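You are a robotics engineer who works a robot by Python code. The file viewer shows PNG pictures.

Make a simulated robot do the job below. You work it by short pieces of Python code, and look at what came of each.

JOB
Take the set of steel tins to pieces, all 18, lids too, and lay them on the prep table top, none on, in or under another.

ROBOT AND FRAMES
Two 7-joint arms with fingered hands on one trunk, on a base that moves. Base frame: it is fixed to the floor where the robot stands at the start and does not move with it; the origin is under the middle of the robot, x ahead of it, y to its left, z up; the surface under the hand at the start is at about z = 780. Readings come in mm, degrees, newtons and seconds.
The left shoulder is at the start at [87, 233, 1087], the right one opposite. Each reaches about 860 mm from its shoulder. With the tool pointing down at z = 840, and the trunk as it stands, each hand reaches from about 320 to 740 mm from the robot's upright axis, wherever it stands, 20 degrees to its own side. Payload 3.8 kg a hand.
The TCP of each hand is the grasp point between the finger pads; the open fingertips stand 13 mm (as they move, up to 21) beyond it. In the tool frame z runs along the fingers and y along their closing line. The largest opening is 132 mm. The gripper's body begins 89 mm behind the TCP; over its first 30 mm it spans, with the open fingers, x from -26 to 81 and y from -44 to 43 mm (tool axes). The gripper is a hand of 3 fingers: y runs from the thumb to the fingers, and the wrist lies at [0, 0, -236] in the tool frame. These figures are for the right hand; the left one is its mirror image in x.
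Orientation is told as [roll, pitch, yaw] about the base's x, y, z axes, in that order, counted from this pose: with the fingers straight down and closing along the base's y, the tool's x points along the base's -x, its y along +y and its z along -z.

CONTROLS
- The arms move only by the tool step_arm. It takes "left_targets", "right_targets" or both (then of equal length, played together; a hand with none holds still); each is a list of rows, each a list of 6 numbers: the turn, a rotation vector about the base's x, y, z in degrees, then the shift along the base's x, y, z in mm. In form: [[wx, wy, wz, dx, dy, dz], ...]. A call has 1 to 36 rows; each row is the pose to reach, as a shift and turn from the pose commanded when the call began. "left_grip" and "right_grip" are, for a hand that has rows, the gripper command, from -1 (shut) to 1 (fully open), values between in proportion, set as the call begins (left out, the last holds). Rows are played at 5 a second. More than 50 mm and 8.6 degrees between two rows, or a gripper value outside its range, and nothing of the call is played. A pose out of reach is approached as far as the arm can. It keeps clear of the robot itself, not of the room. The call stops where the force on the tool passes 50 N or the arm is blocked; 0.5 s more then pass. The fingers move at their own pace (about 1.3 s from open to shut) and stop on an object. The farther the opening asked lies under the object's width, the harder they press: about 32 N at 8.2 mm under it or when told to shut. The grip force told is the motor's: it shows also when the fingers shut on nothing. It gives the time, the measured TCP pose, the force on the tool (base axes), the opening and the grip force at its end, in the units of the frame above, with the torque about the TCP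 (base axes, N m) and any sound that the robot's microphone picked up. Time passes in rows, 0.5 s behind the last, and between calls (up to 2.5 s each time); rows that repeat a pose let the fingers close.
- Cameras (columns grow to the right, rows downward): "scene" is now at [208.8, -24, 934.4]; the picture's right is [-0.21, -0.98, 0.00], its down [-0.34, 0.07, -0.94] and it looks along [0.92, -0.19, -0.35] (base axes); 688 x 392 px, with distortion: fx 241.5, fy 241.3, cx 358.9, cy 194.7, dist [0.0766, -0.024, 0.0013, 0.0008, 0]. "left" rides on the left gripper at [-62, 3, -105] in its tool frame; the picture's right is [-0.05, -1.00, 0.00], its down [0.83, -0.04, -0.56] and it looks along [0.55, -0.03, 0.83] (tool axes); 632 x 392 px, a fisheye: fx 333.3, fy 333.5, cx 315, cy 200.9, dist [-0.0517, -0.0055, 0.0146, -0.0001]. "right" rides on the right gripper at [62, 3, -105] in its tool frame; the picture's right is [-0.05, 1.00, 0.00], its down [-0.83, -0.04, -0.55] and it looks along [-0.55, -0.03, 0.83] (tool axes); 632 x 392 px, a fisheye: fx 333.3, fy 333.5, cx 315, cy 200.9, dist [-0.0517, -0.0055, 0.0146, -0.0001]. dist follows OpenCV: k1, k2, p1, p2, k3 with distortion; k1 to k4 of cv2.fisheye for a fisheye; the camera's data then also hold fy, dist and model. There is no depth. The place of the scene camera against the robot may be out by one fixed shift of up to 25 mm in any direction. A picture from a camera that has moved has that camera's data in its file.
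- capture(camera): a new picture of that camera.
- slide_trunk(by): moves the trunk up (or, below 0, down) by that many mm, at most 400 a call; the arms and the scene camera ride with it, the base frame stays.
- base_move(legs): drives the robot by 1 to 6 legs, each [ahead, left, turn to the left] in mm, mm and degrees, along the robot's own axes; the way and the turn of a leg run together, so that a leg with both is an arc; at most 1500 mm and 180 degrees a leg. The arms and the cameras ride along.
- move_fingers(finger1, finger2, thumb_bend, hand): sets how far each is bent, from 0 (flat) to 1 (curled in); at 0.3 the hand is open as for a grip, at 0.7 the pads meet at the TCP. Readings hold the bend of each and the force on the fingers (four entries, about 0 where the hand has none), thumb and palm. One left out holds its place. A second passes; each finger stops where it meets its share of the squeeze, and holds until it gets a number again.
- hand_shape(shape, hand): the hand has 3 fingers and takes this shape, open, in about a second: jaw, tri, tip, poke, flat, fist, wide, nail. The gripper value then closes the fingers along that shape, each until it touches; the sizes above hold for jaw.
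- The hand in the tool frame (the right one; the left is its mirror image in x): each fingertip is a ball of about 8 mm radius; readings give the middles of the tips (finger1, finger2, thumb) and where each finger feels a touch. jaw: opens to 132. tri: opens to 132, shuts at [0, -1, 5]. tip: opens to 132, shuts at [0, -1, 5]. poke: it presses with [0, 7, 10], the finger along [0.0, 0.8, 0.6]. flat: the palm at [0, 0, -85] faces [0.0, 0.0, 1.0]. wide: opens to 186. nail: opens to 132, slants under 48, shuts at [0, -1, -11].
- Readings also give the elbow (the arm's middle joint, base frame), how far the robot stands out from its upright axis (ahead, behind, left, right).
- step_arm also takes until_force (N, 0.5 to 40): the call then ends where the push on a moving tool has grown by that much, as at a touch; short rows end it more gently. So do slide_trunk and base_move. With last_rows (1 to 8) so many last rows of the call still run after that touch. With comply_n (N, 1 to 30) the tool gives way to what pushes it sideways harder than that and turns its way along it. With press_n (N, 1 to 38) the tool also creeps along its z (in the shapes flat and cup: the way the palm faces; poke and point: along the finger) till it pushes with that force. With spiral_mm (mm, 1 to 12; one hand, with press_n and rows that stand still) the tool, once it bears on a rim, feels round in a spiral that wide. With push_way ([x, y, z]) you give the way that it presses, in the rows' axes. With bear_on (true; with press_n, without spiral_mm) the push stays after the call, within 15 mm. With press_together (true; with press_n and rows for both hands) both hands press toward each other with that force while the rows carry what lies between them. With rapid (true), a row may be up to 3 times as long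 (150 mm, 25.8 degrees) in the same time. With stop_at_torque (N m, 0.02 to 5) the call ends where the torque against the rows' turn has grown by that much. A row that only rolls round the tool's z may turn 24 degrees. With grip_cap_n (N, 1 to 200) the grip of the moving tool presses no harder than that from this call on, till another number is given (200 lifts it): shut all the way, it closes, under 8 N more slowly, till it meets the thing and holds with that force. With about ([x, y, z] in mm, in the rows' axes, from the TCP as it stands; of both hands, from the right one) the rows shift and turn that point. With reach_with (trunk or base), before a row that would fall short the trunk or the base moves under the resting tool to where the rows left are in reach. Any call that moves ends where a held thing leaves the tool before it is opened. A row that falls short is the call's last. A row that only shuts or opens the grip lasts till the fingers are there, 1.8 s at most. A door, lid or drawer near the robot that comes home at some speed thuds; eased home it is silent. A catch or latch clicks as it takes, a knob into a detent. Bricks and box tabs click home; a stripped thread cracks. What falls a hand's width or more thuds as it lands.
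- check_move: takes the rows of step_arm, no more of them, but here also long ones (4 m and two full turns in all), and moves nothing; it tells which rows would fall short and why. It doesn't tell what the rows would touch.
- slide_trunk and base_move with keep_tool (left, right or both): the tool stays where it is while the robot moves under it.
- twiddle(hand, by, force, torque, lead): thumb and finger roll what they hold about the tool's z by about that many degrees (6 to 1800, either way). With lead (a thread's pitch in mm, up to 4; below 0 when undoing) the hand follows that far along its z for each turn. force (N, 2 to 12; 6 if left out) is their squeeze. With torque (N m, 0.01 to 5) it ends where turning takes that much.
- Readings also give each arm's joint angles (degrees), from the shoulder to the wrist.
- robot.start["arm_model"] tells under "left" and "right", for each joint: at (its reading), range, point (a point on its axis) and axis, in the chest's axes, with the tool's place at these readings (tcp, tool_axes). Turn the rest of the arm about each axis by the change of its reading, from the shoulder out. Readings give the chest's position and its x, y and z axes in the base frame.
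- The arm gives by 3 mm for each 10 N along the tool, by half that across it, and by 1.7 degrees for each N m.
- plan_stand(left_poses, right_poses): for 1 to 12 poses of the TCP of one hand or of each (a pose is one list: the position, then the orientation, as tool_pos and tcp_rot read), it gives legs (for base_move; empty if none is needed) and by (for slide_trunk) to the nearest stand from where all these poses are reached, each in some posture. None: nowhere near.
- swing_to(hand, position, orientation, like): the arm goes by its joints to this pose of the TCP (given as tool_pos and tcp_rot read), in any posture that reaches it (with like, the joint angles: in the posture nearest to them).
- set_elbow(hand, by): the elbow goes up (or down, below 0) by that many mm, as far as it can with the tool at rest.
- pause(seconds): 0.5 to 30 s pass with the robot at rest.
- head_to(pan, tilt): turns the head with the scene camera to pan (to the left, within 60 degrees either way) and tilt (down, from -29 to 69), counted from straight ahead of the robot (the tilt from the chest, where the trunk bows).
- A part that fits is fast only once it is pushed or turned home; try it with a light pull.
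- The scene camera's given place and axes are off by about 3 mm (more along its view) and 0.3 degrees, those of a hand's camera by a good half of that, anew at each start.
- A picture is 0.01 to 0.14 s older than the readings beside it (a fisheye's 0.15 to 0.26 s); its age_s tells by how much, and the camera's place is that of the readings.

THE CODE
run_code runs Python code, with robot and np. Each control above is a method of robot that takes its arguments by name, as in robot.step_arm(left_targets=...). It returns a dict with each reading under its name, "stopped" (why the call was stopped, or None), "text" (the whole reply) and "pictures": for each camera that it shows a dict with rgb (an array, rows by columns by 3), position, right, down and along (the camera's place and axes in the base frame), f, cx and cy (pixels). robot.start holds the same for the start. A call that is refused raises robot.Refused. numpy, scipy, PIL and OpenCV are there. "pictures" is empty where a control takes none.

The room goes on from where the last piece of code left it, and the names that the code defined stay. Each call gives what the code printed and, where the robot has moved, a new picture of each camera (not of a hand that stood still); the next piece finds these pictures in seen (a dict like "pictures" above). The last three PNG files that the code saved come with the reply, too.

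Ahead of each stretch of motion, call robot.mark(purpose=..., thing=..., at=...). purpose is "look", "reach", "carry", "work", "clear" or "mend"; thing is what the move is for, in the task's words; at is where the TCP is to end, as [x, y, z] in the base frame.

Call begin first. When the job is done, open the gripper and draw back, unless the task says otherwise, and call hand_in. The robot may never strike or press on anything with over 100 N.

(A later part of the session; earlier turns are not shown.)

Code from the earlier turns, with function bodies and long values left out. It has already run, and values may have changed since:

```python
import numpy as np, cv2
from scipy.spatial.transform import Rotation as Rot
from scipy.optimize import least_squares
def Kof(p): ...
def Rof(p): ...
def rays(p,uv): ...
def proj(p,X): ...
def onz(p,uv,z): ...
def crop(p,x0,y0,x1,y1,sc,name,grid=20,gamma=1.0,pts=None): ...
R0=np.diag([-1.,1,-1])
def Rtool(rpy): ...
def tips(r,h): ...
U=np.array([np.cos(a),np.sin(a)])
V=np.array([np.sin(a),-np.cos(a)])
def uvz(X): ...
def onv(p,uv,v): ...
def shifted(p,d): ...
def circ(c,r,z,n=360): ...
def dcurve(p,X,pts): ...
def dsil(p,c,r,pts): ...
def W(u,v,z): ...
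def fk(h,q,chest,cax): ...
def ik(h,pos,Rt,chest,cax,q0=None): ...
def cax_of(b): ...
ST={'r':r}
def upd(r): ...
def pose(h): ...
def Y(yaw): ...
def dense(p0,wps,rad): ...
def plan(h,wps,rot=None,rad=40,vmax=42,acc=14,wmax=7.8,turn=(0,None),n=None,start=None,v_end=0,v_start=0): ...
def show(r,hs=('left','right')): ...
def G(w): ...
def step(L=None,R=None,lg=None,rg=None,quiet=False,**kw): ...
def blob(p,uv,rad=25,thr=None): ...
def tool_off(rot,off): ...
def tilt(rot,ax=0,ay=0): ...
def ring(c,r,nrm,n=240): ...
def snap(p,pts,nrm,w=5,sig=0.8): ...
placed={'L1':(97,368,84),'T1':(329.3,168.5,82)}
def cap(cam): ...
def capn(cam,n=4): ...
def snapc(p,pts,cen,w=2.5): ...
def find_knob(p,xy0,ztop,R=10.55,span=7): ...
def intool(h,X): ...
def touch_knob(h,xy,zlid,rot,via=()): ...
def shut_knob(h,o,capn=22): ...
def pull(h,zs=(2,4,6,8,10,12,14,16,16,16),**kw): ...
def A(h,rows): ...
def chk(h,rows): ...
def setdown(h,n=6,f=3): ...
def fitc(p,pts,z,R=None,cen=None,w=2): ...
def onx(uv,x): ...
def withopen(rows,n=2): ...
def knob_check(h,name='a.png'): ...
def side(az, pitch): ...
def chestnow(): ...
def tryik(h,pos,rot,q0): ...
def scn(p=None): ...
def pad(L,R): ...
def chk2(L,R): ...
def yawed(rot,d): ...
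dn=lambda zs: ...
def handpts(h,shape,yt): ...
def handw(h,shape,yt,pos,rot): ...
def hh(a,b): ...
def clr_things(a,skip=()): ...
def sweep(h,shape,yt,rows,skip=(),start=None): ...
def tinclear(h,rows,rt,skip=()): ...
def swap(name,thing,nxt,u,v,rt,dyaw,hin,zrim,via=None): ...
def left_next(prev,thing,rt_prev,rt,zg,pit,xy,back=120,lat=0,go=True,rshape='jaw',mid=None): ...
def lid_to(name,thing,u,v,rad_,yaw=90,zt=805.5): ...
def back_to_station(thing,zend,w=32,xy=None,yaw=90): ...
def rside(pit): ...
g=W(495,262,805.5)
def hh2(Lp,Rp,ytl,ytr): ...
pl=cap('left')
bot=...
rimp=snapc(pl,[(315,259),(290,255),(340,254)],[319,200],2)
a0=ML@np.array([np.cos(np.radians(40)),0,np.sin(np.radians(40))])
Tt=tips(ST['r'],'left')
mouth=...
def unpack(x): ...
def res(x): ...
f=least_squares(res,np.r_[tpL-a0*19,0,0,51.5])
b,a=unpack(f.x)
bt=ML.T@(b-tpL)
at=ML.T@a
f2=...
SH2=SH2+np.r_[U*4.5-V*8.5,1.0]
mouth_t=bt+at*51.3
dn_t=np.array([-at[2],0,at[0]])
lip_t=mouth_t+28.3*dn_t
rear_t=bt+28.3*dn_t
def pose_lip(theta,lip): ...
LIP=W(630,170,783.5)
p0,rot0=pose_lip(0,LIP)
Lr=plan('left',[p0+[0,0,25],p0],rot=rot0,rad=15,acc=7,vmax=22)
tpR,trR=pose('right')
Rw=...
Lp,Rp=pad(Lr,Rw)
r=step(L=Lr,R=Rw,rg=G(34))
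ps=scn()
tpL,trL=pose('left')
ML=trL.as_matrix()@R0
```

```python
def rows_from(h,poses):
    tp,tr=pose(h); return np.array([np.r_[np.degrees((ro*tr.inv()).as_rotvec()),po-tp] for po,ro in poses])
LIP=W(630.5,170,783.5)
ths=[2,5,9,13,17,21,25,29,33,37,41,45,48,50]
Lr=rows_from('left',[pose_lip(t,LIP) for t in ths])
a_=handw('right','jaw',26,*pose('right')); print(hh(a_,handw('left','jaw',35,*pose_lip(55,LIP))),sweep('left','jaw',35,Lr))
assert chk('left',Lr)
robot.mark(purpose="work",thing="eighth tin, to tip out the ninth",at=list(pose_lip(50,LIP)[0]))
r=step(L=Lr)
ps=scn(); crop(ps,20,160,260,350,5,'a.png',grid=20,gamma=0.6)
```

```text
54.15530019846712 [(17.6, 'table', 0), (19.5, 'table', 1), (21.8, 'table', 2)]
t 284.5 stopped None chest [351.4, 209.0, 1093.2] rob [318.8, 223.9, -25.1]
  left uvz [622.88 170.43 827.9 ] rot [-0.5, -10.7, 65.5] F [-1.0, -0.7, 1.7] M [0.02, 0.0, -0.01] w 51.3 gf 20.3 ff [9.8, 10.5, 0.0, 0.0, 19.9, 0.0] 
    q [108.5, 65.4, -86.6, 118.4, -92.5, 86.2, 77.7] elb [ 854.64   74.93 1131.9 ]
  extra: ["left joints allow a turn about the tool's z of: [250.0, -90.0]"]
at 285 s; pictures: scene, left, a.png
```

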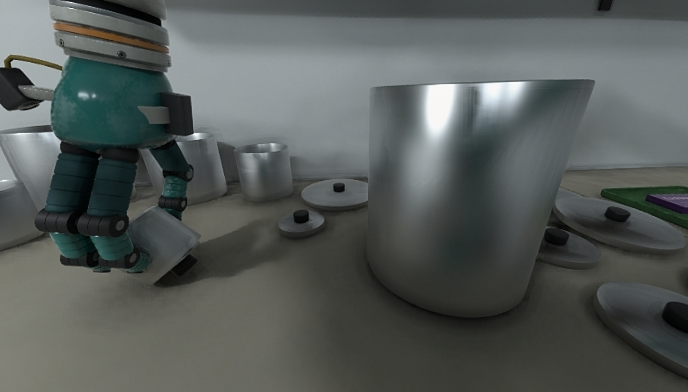

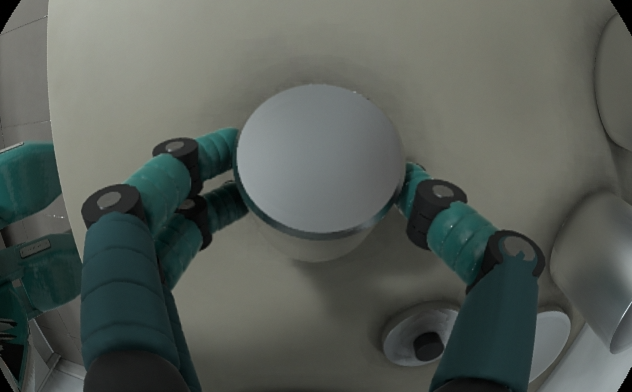

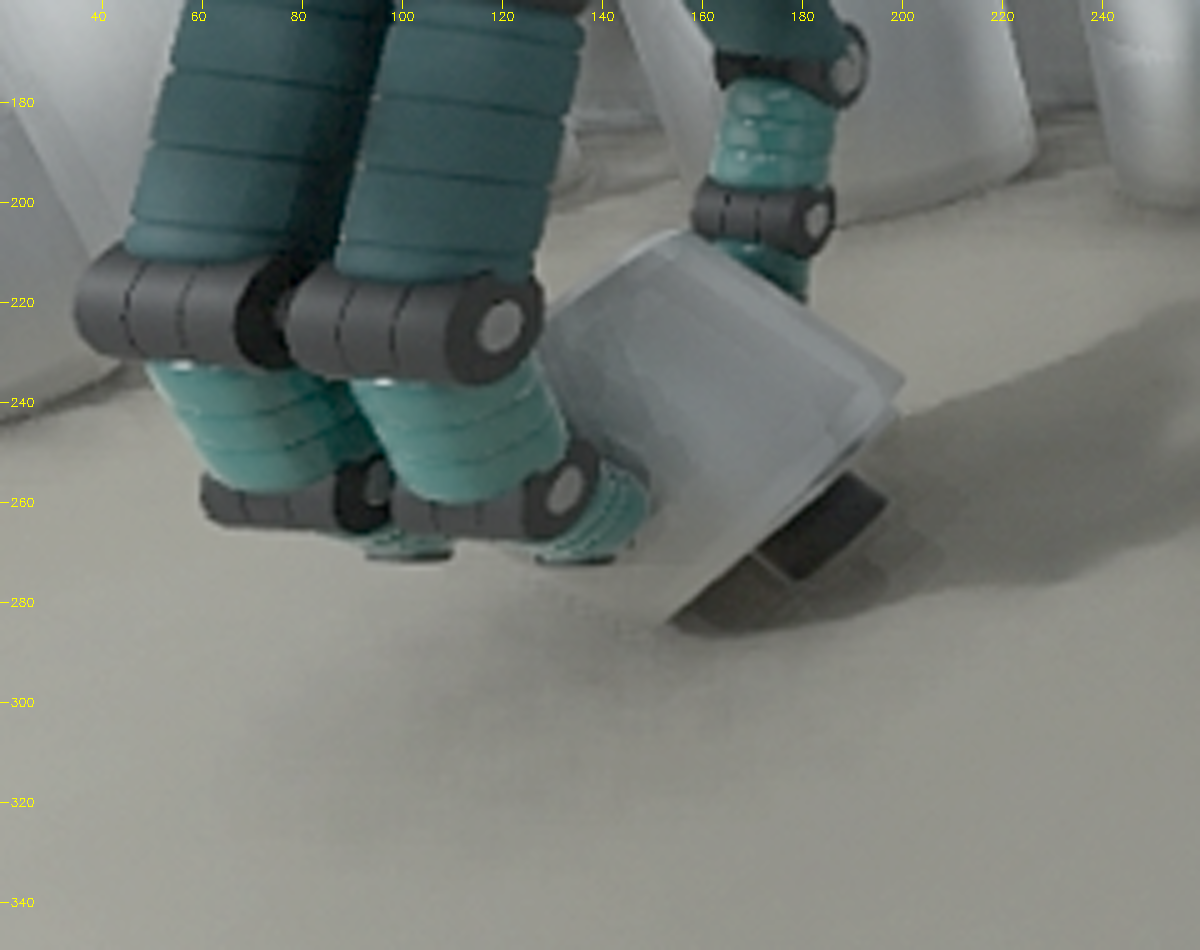

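```python
tpL,trL=pose('left'); ax=-(trL.as_matrix()@R0)@at; print(ax@np.r_[U,0],ax[2])
Lr=np.array([np.r_[0,0,0,ax*d_] for d_ in (2,5,9,13,18,23,28,33,38,43,48,53,57,60)])
robot.mark(purpose="work",thing="eighth tin, off the ninth",at=list(tpL+ax*60))
r=step(L=Lr)
ps=scn(); crop(ps,20,160,260,350,5,'a.png',grid=20,gamma=0.6)
```

```text
0.6410574871497738 0.7667452574415051
t 287.6 stopped None chest [351.6, 209.3, 1093.2] rob [318.8, 223.9, -25.1]
  left uvz [661.98 169.08 871.9 ] rot [-0.5, -10.6, 65.5] F [0.0, 0.3, -0.1] M [-0.05, -0.01, 0.0] w 51.3 gf 19.4 ff [9.7, 10.0, 0.0, 0.0, 19.5, 0.0] 
    q [111.0, 74.0, -83.6, 121.0, -87.8, 89.4, 71.8] elb [ 888.05   45.78 1156.  ]
  extra: ["left joints allow a turn about the tool's z of: [240.0, -100.0]"]
at 288 s; pictures: scene, left, a.png
```

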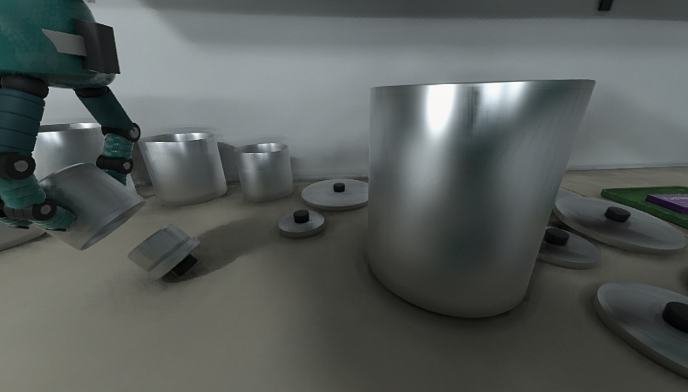

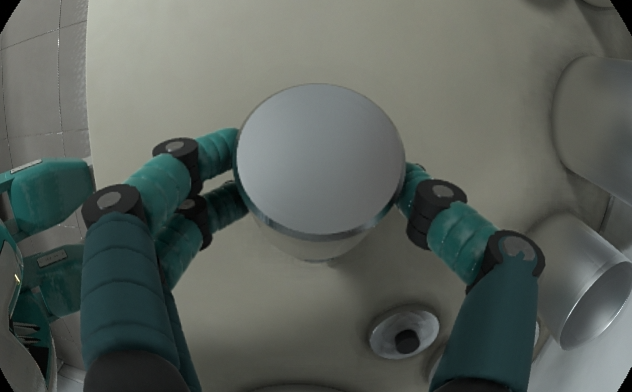

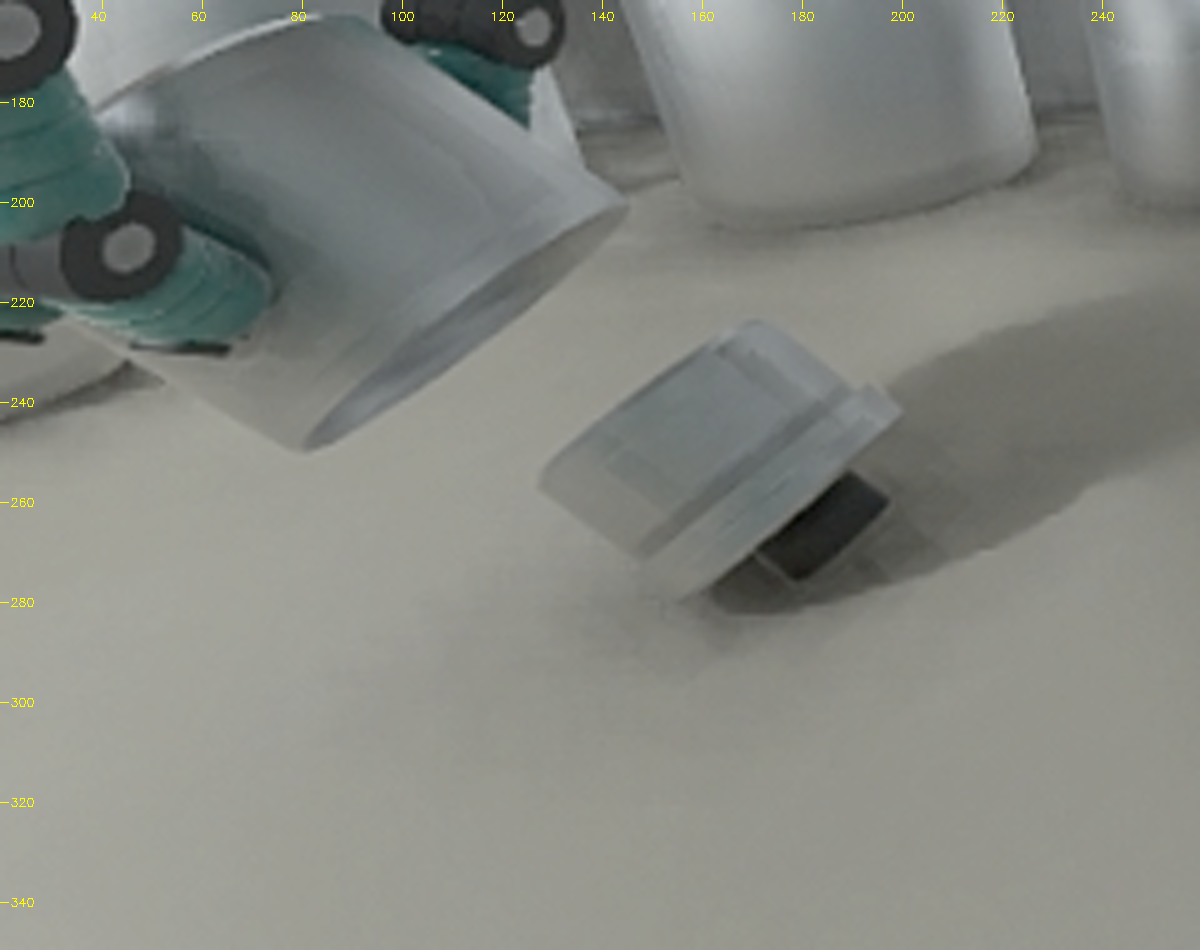

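```python
def align(rot,vt,target):
    v=(rot.as_matrix()@R0)@vt; v=v/np.linalg.norm(v); c_=np.cross(v,target); s_=np.linalg.norm(c_)
    return Rot.from_rotvec(c_/max(s_,1e-9)*np.arctan2(s_,v@target))*rot
rot8=align(side(-105,140),at,np.array([0,0,-1.]))
g=W(762,262,780)-tool_off(rot8,mouth_t); print(uvz(g))
tpL,trL=pose('left')
Lr=plan('left',[g+[0,0,45],g+[0,0,6]],rot=rot8,rad=25,turn=(0,1),acc=10,vmax=30)
placed['T9']=(628,170,30)
print(len(Lr),sweep('left','jaw',35,Lr),tinclear('left',Lr,30,skip=('T9',)))
a_=handw('right','jaw',26,*pose('right')); print('hands',hh(a_,handw('left','jaw',35,g,rot8)))
q=tryik('left',g,rot8,ST['r']['left_joint angles'])
assert chk('left',Lr)
robot.mark(purpose="carry",thing="eighth tin",at=list(g))
r=step(L=Lr)
if r['stopped'] is None: r=setdown('left',n=6,f=2.5)
```

```text
[[757.59 261.64 810.44]]
11 [(16.5, 'table', 10), (21.4, 'table', 9), (33.9, 'T5', 8)] 38.382925773262684
hands 110.24389203018217
left [757.59 261.64 810.44] err 0.0 q [ 111.   55. -106.  102. -116.  102.   60.] elb [ 808.  104. 1118.] wr [580. 218. 960.]
t 290.4 stopped None chest [353.0, 207.6, 1092.5] rob [318.8, 223.9, -25.1]
  left uvz [757.46 260.27 817.  ] rot [2.7, -50.8, 48.1] F [-0.3, 0.2, 0.0] M [0.01, -0.03, 0.0] w 51.3 gf 20.1 ff [9.5, 9.8, 0.0, 0.1, 19.5, 0.0] 
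    q [116.1, 54.3, -112.0, 102.3, -112.7, 99.3, 60.7] elb [ 799.06  108.13 1140.3 ]
  extra: ["left joints allow a turn about the tool's z of: [230.0, -120.0]"]
t 291.5 stopped stopped in row 3 (left hand): the force on the tool changed by as much as was asked; the commanded pose now lies on the row's line, as far along as the tool got chest [352.9, 207.6, 1092.4] rob [318.9, 223.9, -25.1]
  left uvz [758.63 261.6  813.2 ] rot [2.5, -50.7, 48.3] F [-0.6, 0.1, -0.2] M [-0.03, -0.05, 0.01] w 51.3 gf 19.5 ff [9.6, 9.9, 0.0, 0.0, 19.3, 0.0] 
    q [115.7, 54.2, -112.0, 102.1, -113.0, 99.1, 60.9] elb [ 796.93  109.46 1136.4 ]
  extra: ["left joints allow a turn about the tool's z of: [230.0, -120.0]", "stopped in row 3 (left hand): the force on the tool changed by as much as was asked; the commanded pose now lies on the row's line, as far along as the tool got"]
at 292 s; pictures: scene, left
```

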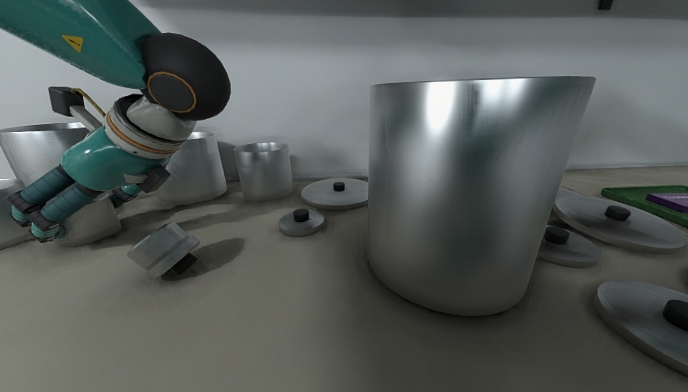

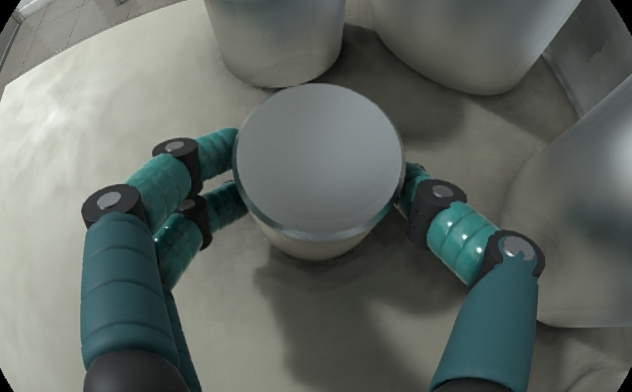

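```python
placed['T8']=(762,262,28.3)
def t9rings(x):
    u,v,az,th,r9,H,rl,z=x
    a=np.r_[(-U*np.cos(az)-V*np.sin(az))*np.cos(th),-np.sin(th)]; c=W(u,v,z)
    return c,a,dict(bot=ring(c-a*(H-1),r9,a),sk=ring(c-a*9.5,rl,a),top=ring(c,rl,a),kn=ring(c+a*12,10.55,a))
def hull(p,R):
    q=np.concatenate([proj(p,r_) for r_ in R]); return q[cv2.convexHull(q.astype(np.float32),returnPoints=False)[:,0]]
def dpoly(P,pts):
    pts=np.array(pts,float); A_=P; AB=np.roll(P,-1,0)-P
    t=np.clip(((pts[:,None]-A_)*AB).sum(2)/np.maximum((AB**2).sum(1),1e-12),0,1); D=pts[:,None]-(A_+t[...,None]*AB); d=np.linalg.norm(D,axis=2); i=d.argmin(1); k=np.arange(len(pts))
    return d[k,i]*np.sign(AB[i,0]*D[k,i,1]-AB[i,1]*D[k,i,0])
def ext(p,R,pt):
    q=proj(p,R); cen=q.mean(0); dd=np.array(pt)-cen; return q[np.argmax((q-cen)@dd)]-pt
def res(x):
    c,a,R=t9rings(x)
    return np.r_[ext(ps,R['bot'],(170.5,223.7)),ext(ps,R['bot'],(127,256)),ext(ps,R['sk'],(193,236.5)),ext(ps,R['top'],(200,241.5)),ext(ps,R['top'],(156,279.5)),ext(ps,R['kn'],(197,260)),ext(ps,R['kn'],(179,275.7)),
       R['top'][:,2].min()-780,R['kn'][:,2].min()-780,0.5*(x[6]-x[4]-2),0.3*(x[1]-170)]
f=least_squares(res,[615,170,0,.78,20.5,35,22.4,796],diff_step=1e-3); x9=f.x; print(x9,np.degrees(x9[2:4]),f.fun.round(1))
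c9,a9,R9=t9rings(x9)
crop(ps,110,210,220,295,10,'a.png',grid=10,gamma=0.6,pts=np.concatenate([proj(ps,r_[::4]) for r_ in R9.values()]))
```

```text
[606.84 171.79   0.19   0.82  20.75  33.89  23.28 795.94] [11.01 46.8 ] [ 0.3 -0.3  0.1 -0.3 -0.8 -0.2 -0.3  0.6 -0.6  0.5  1.3 -1.   0.   0.6 -0.  -0.   0.3  0.5]
at 292 s; pictures: a.png
```

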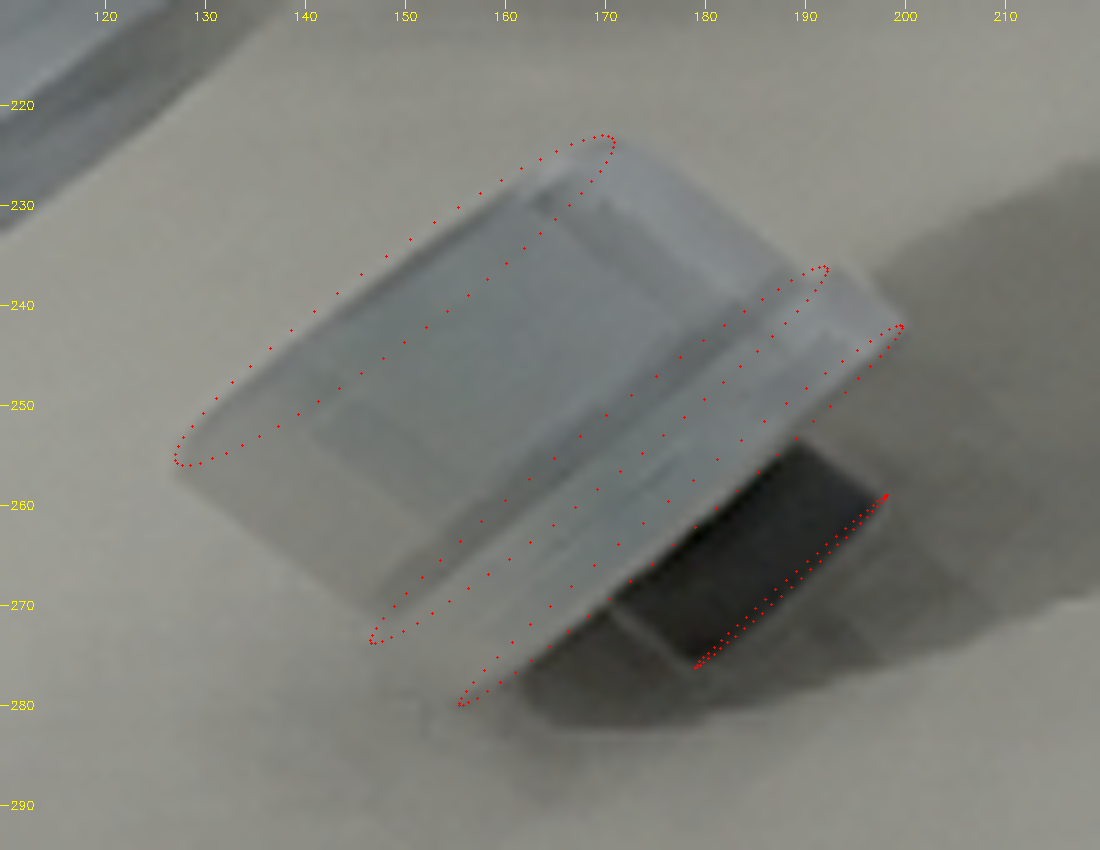

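```python
del placed['T9']
rot9=side(-90-8,46.5); z9=(rot9.as_matrix()@R0)[:,2]
g9=c9-a9*26.5; pre=g9-z9*42
tpL,trL=pose('left')
Lr=plan('left',[tpL+[0,0,55],pre-z9*25+[0,0,10],pre],rot=rot9,rad=[25,20],turn=(1,2),acc=12,vmax=36)
Lp,Rp=pad(Lr,np.zeros((1,6)))
print(len(Lr),sweep('left','jaw',44,Lr[2:]),hh2(Lp,Rp,44,26),uvz(pre))
assert sweep('left','jaw',44,Lr[2:])[0][0]>5 and chk('left',Lr)
robot.mark(purpose="clear",thing="eighth tin",at=list(tpL+[0,0,55]))
r=step(L=np.zeros((1,6)),lg=G(72),quiet=True)
robot.mark(purpose="reach",thing="ninth tin",at=list(g9))
r=step(L=Lr,lg=G(66))
pl=cap('left'); crop(pl,220,50,420,250,5,'a.png',grid=10,gamma=0.7,pts=np.concatenate([proj(pl,R9[k][::4]) for k in ('bot','sk')]))
ps=scn(); crop(ps,0,150,240,310,5,'b.png',grid=10,gamma=0.6,pts=np.r_[np.concatenate([proj(ps,r_[::4]) for r_ in R9.values()]),proj(ps,tips(r,'left'))])
```

```text
19 [(11.9, 'T8', 0), (21.7, 'T8', 1), (25.9, 'T8', 2)] 84.39225006041671 [[653.28 179.28 845.72]]
t 297.0 stopped None chest [351.5, 208.1, 1093.8] rob [318.8, 223.9, -25.1]
  left uvz [653.21 178.9  847.5 ] rot [-0.2, 43.7, 56.7] F [-0.3, -0.6, 0.1] M [0.01, -0.02, 0.01] w 65.7 gf 0.1 ff [0.1, 0.0, 0.0, 0.0, 0.0, 0.0] 
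    q [94.8, 90.5, -88.0, 105.4, -37.9, 53.9, 2.4] elb [ 950.78  -36.43 1138.4 ]
  extra: ["left joints allow a turn about the tool's z of: [180.0, -190.0]"]
at 297 s; pictures: scene, left, a.png, b.png
```

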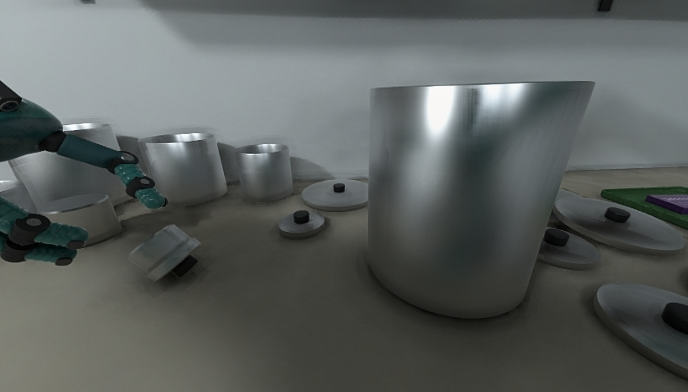

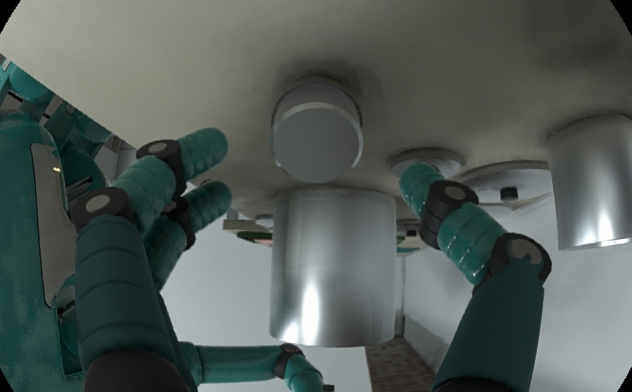

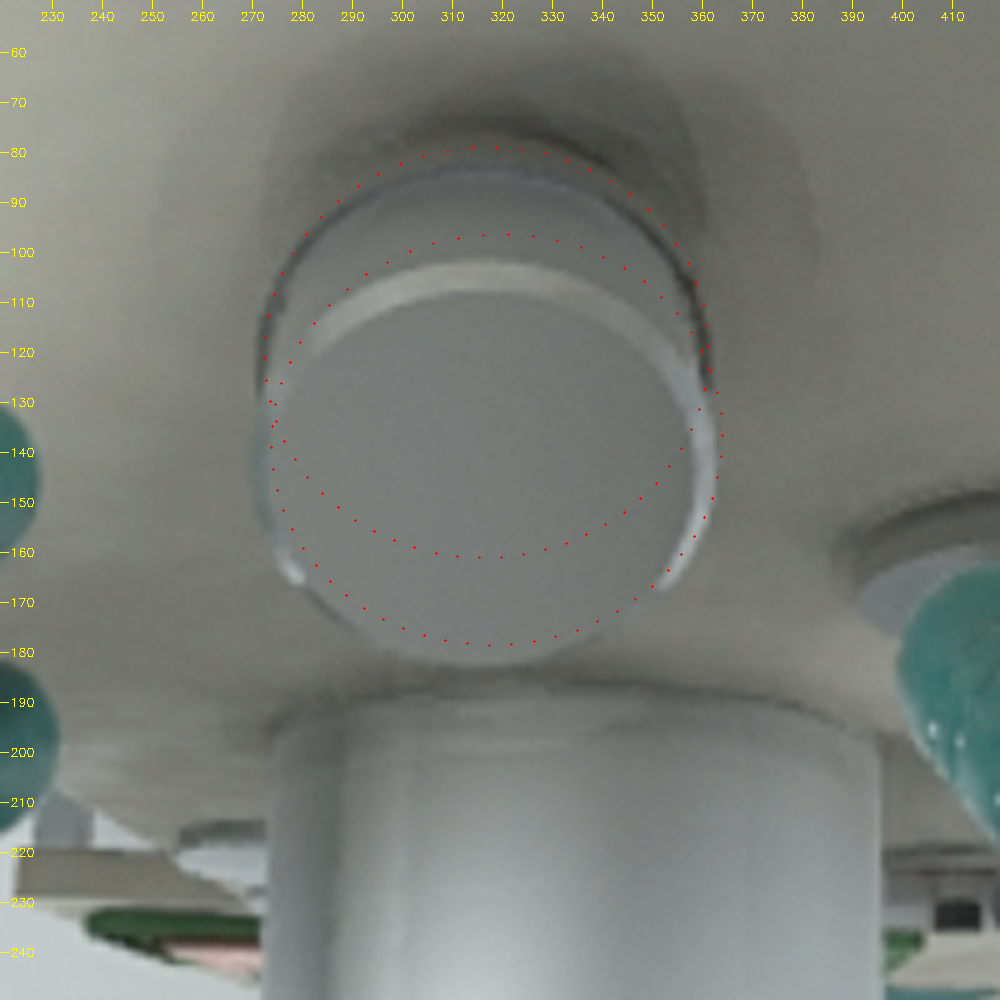

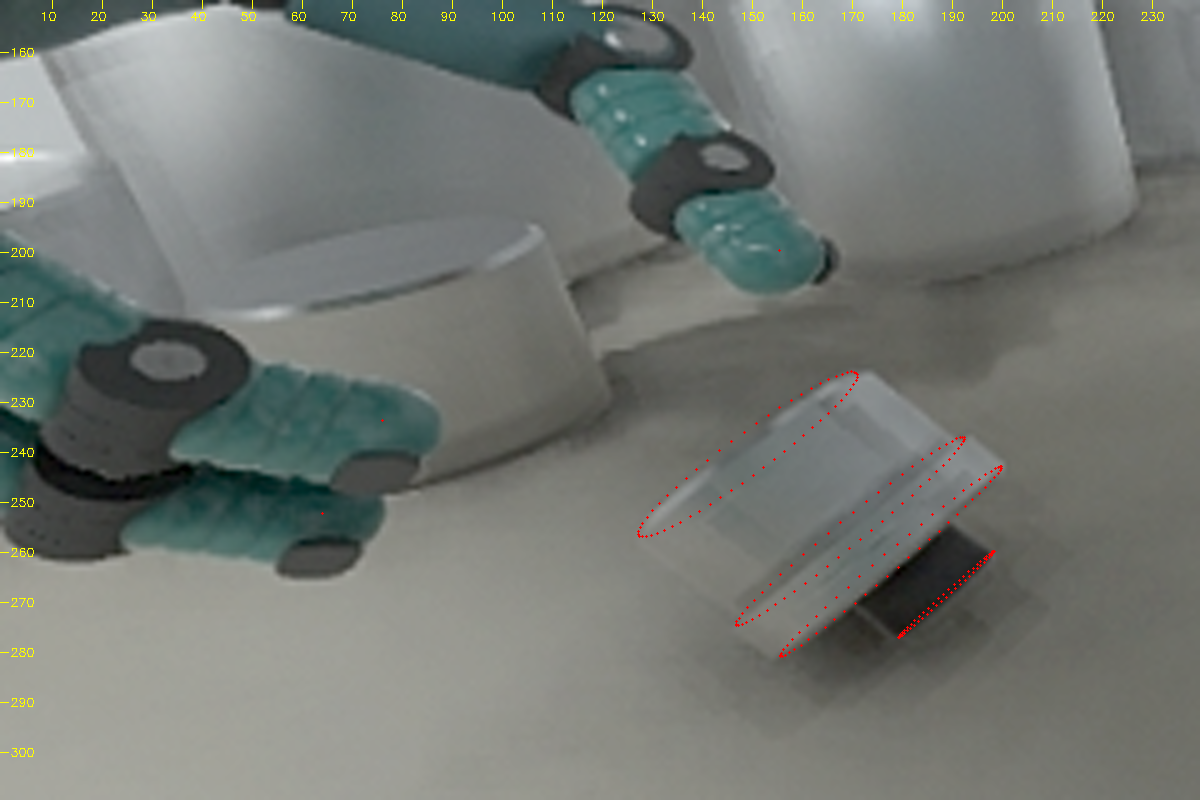

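```python
M9=rot9.as_matrix()@R0
g=g9+M9@np.array([2.6,1.2,0])
Lr=plan('left',[g-z9*15,g],rot=rot9,rad=8,acc=6,vmax=20)
r=step(L=Lr,quiet=True); assert r['stopped'] is None
ps=scn(); crop(ps,60,180,240,310,6,'b.png',grid=10,gamma=0.6)
r=step(L=np.zeros((1,6)),lg=-1,grip_cap_n=20); print(r['left_fingertips'])
pl=cap('left'); crop(pl,200,70,440,270,5,'a.png',grid=10,gamma=0.7)
ps=scn(); crop(ps,60,180,240,310,6,'c.png',grid=10,gamma=0.6)
```

```text
t 300.3 stopped None chest [351.6, 208.1, 1093.7] rob [318.8, 223.9, -25.1]
  left uvz [622.5  172.92 816.9 ] rot [-0.3, 43.5, 56.7] F [0.1, -0.4, 0.4] M [0.03, -0.01, 0.0] w 35.6 gf 19.4 ff [9.7, 8.2, 0.1, 0.1, 17.4, 0.1] 
    q [92.9, 86.2, -89.1, 107.3, -41.0, 47.5, 4.9] elb [ 943.63  -20.3  1118.8 ]
  extra: ["left joints allow a turn about the tool's z of: [190.0, -200.0]"]
[[-12.2, 25.9, 5.4], [12.5, 25.4, 5.0], [0.4, -25.9, 4.0]]
at 300 s; pictures: scene, left, b.png, a.png, c.png
```

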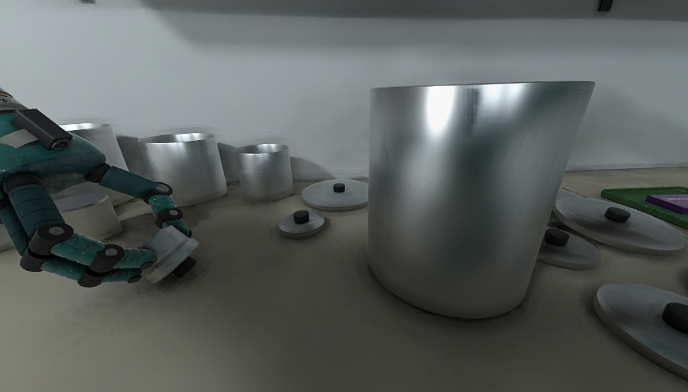

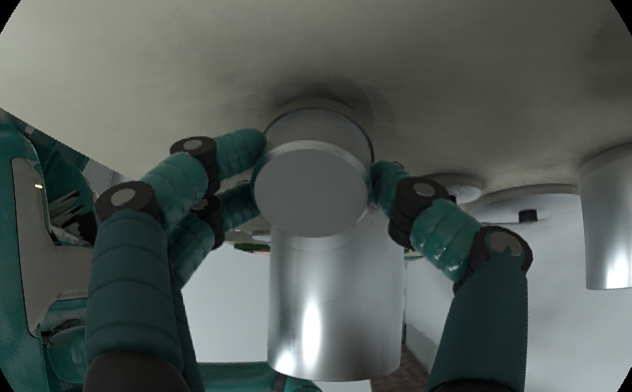

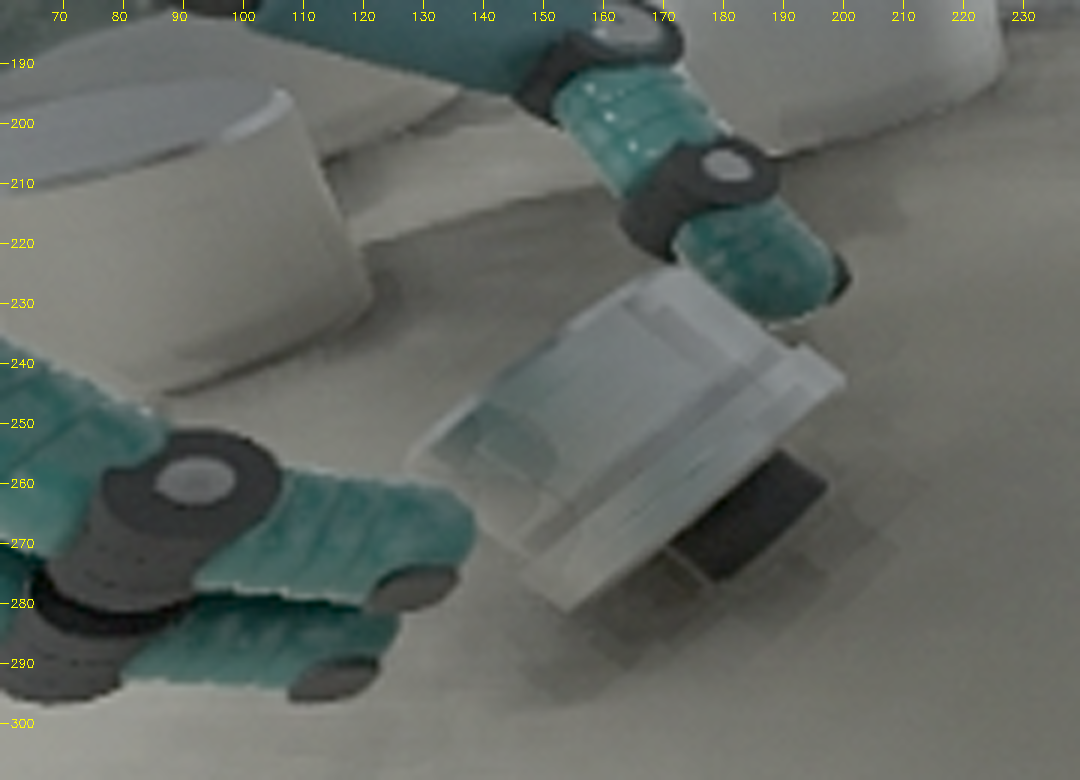

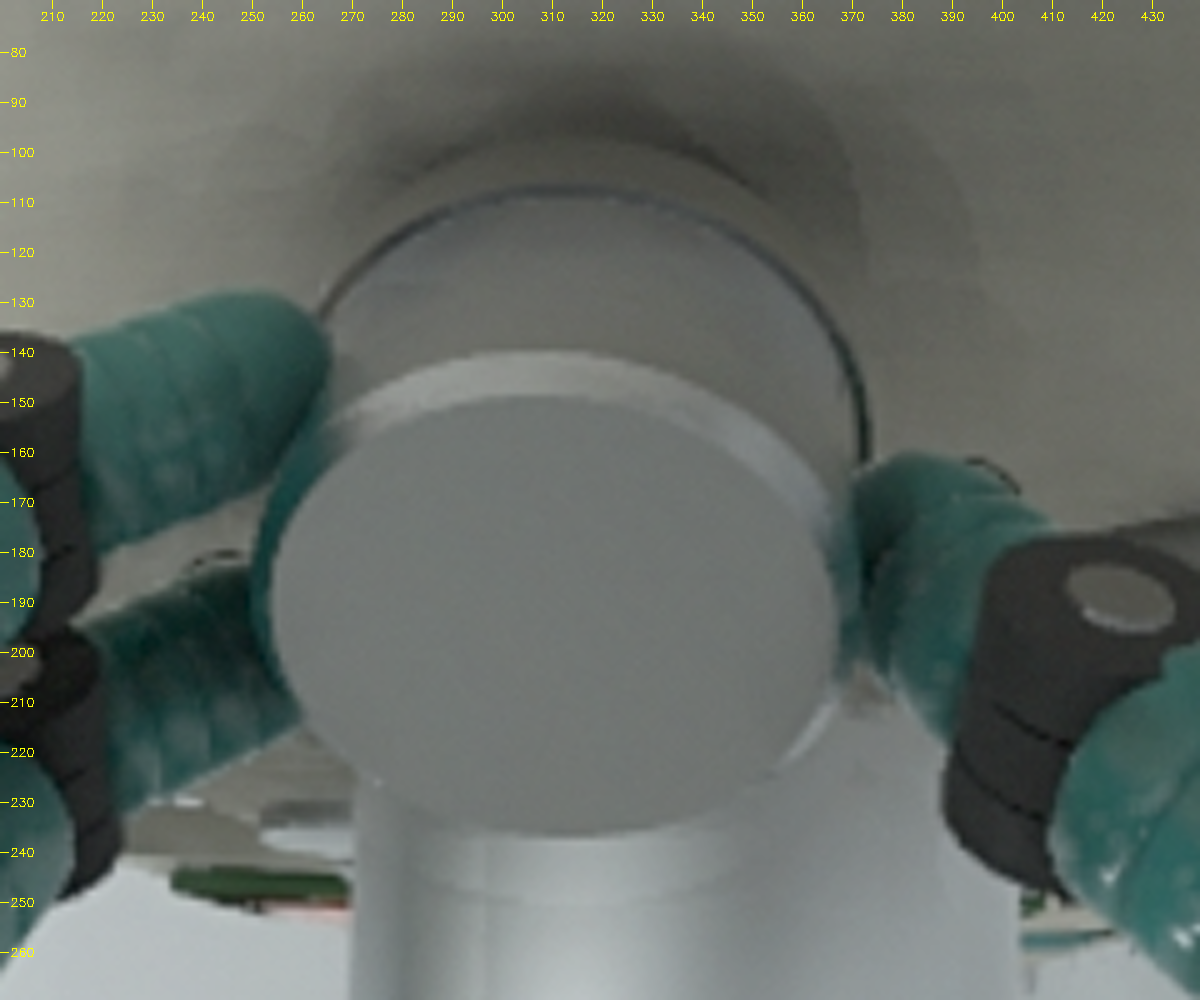

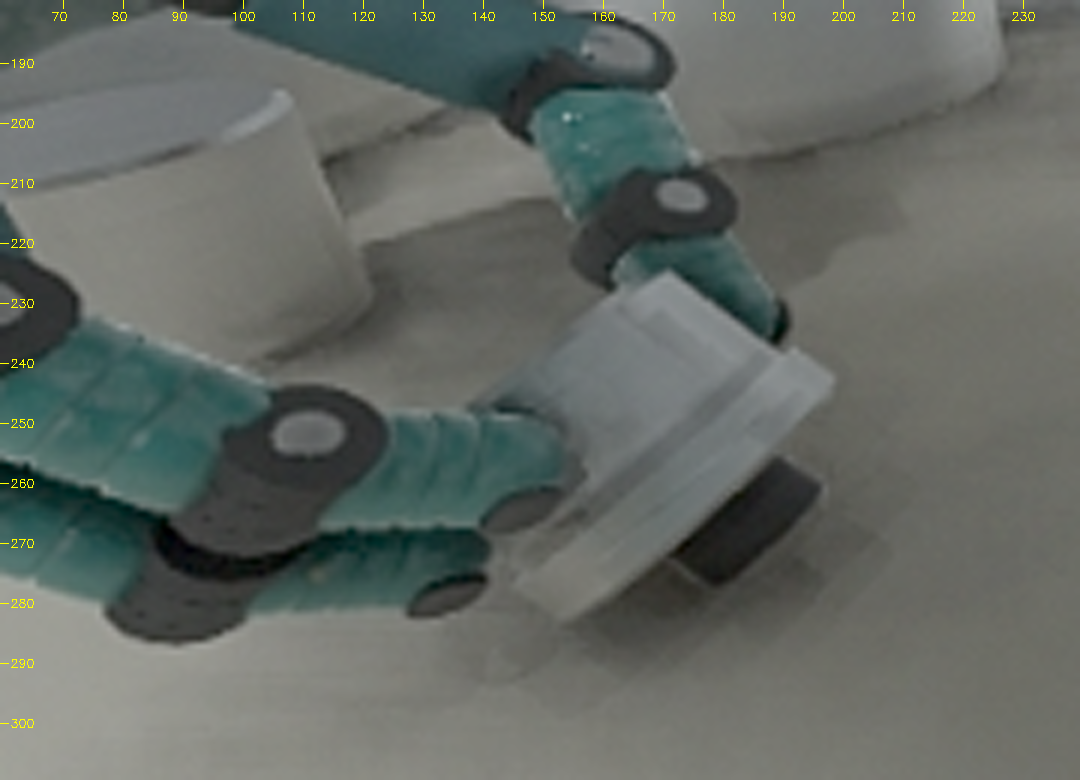

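```python
tpL,trL=pose('left'); rotP=side(-90,-30); gP=W(535,170,1002)
Lr=plan('left',[tpL+[0,0,60],W(600,170,965),gP],rot=rotP,rad=[40,40],turn=(1,3),acc=11,vmax=34)
Lp,Rp=pad(Lr,np.zeros((1,6))); print(len(Lr),sweep('left','jaw',26,Lr[1:]),hh2(Lp,Rp,26,26))
assert sweep('left','jaw',26,Lr[1:])[0][0]>12 and chk('left',Lr)
robot.mark(purpose="carry",thing="ninth tin",at=list(gP))
r=step(L=Lr); print(r['left_fingertips'])
pr=cap('right'); crop(pr,240,70,400,210,7,'a.png',grid=10,gamma=0.7)
pl=cap('left'); crop(pl,200,70,440,270,5,'b.png',grid=10,gamma=0.7)
```

```text
15 [(35.0, 'T8', 13), (36.4, 'table', 0), (36.8, 'T8', 12)] 84.55306362570853
t 303.7 stopped None chest [353.1, 207.6, 1090.9] rob [318.8, 224.0, -25.1]
  left uvz [ 534.11  170.77 1001.2 ] rot [179.3, 60.2, -115.6] F [-0.4, 0.3, -0.3] M [-0.01, -0.01, -0.04] w 35.6 gf 20.0 ff [10.6, 8.5, 0.1, 0.0, 18.0, 0.0] 
    q [67.4, 73.9, -69.4, 106.0, 35.1, 65.2, -51.7] elb [ 932.17  -15.06 1015.3 ]
  extra: ["left joints allow a turn about the tool's z of: [200.0, -240.0]"]
[[-11.3, 25.1, 4.8], [12.3, 25.1, 4.8], [0.4, -25.9, 4.0]]
at 304 s; pictures: scene, left, a.png, b.png
```

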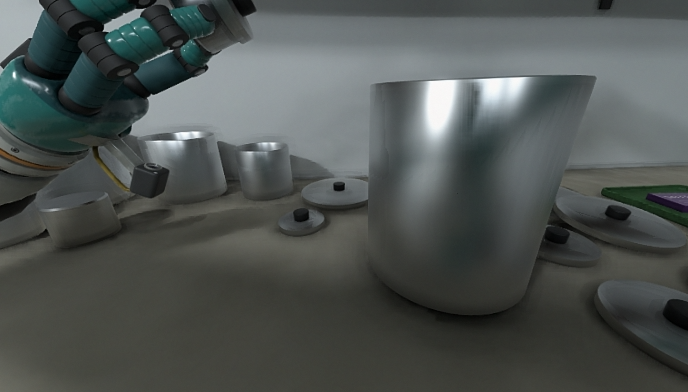

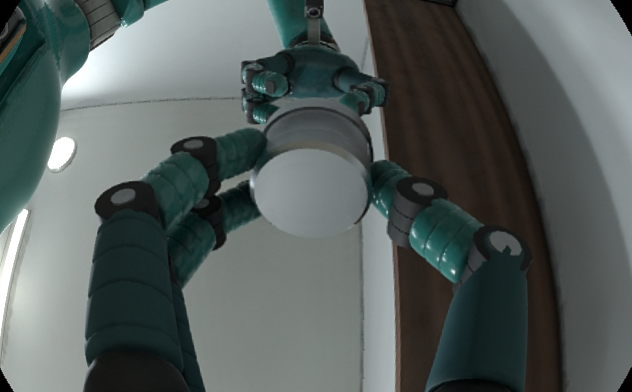

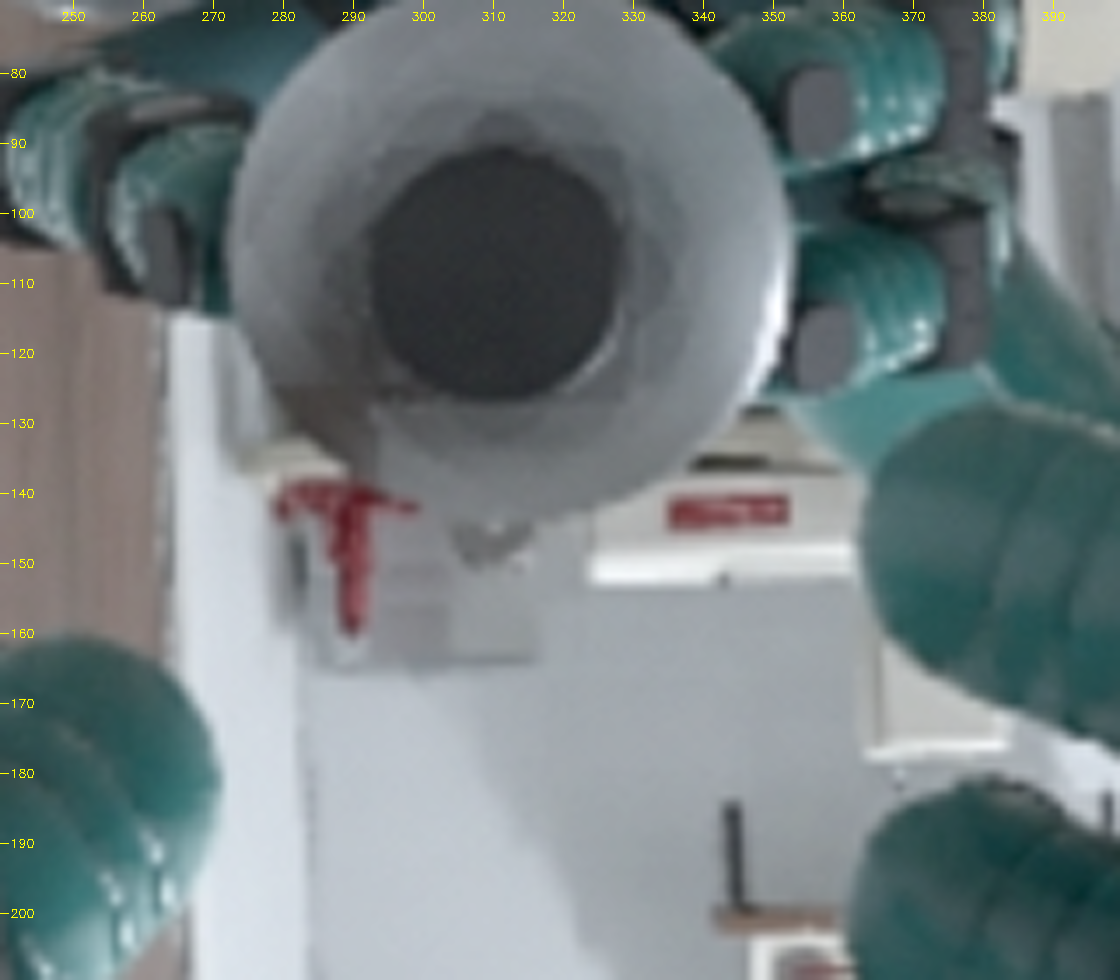

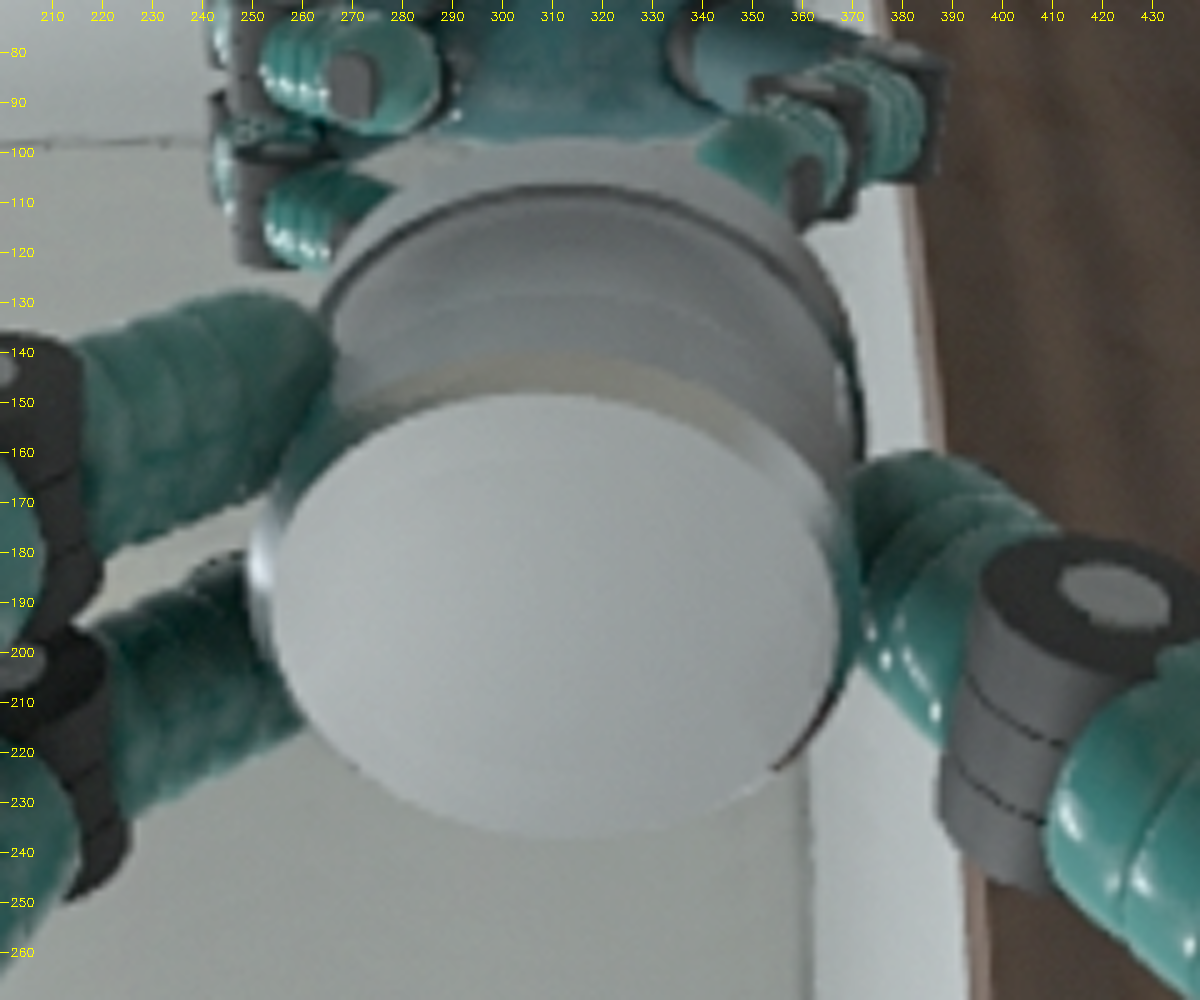

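```python
tpL,trL=pose('left'); ML=trL.as_matrix()@R0; tpR,trR=pose('right'); MR=trR.as_matrix()@R0
botp=snapc(pl,[(249.5,185),(262,159),(285,144),(310,139.5),(340,145),(362,162),(371.5,190)],[310,190],1.5)
facep=snapc(pl,[(254,188),(275,157),(310,148.3),(345,157),(367,192),(355,223),(315,237),(272,223)],[310,190],1.5)
skp=np.array([(264,131),(285,112),(313,106.3),(345,114),(365,134),(372.5,158)],float)
def unp(x): a=ML@np.array([x[3],x[4],1.]); return tpL+ML@x[:3],a/np.linalg.norm(a)
def res(x):
    b,a=unp(x); return np.r_[dcurve(pl,ring(b+a*2,20.7,a),botp),dcurve(pl,ring(b,x[5],a),facep),dcurve(pl,ring(b+a*x[6],23,a),skp),0.5*(x[6]-24)]
f=least_squares(res,[0,0,-8,0,0,18.7,24]); print(f.x,np.degrees(f.x[3:5]),f.fun.round(1)); b9,ax9=unp(f.x); b9t=f.x[:3]; ax9t=ML.T@ax9
print('knob top by left',uvz(b9+ax9*46),' in right tool',MR.T@(b9+ax9*46-tpR),'axis in right tool',MR.T@ax9)
knp=snapc(pr,[(292.5,109),(328.5,109),(310.5,127),(298,122),(323,121.5)],[310.5,109],1.5)
lidp=snapc(pr,[(272,105),(353,105),(312,144.5),(284,134),(341,133),(283,78),(341,77)],[312.5,104],1.5)
def res(x): return np.r_[dcurve(pr,ring(x[:3],10.55,ax9),knp),dcurve(pr,ring(x[:3]-ax9*12,23,ax9),lidp)]
f=least_squares(res,b9+ax9*46); K9=f.x; print('by right',uvz(K9),MR.T@(K9-tpR),f.fun.round(1))
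```

```text
[ -0.63   1.23 -13.95  -0.09  -0.05  18.96  23.06] [-5.36 -2.7 ] [-0.7 -0.  -0.1 -0.4 -0.1  0.3 -1.  -1.2  0.2  0.7  0.1 -0.8  0.5  0.   0.8  1.2 -0.   0.1 -0.4  0.8  0.4 -0.5]
knob top by left [[ 504.08  171.77 1012.74]]  in right tool [ 5.73 -2.62 79.13] axis in right tool [ 0.1  -0.04 -0.99]
by right [[ 491.1   171.12 1018.08]] [ 7.67 -1.89 65.23] [-1.6 -0.6 -1.3 -1.3 -2.7  0.8  0.   2.3  0.4  1.8 -0.1 -0.6]
at 304 s; pictures: none, as the robot has not moved
```

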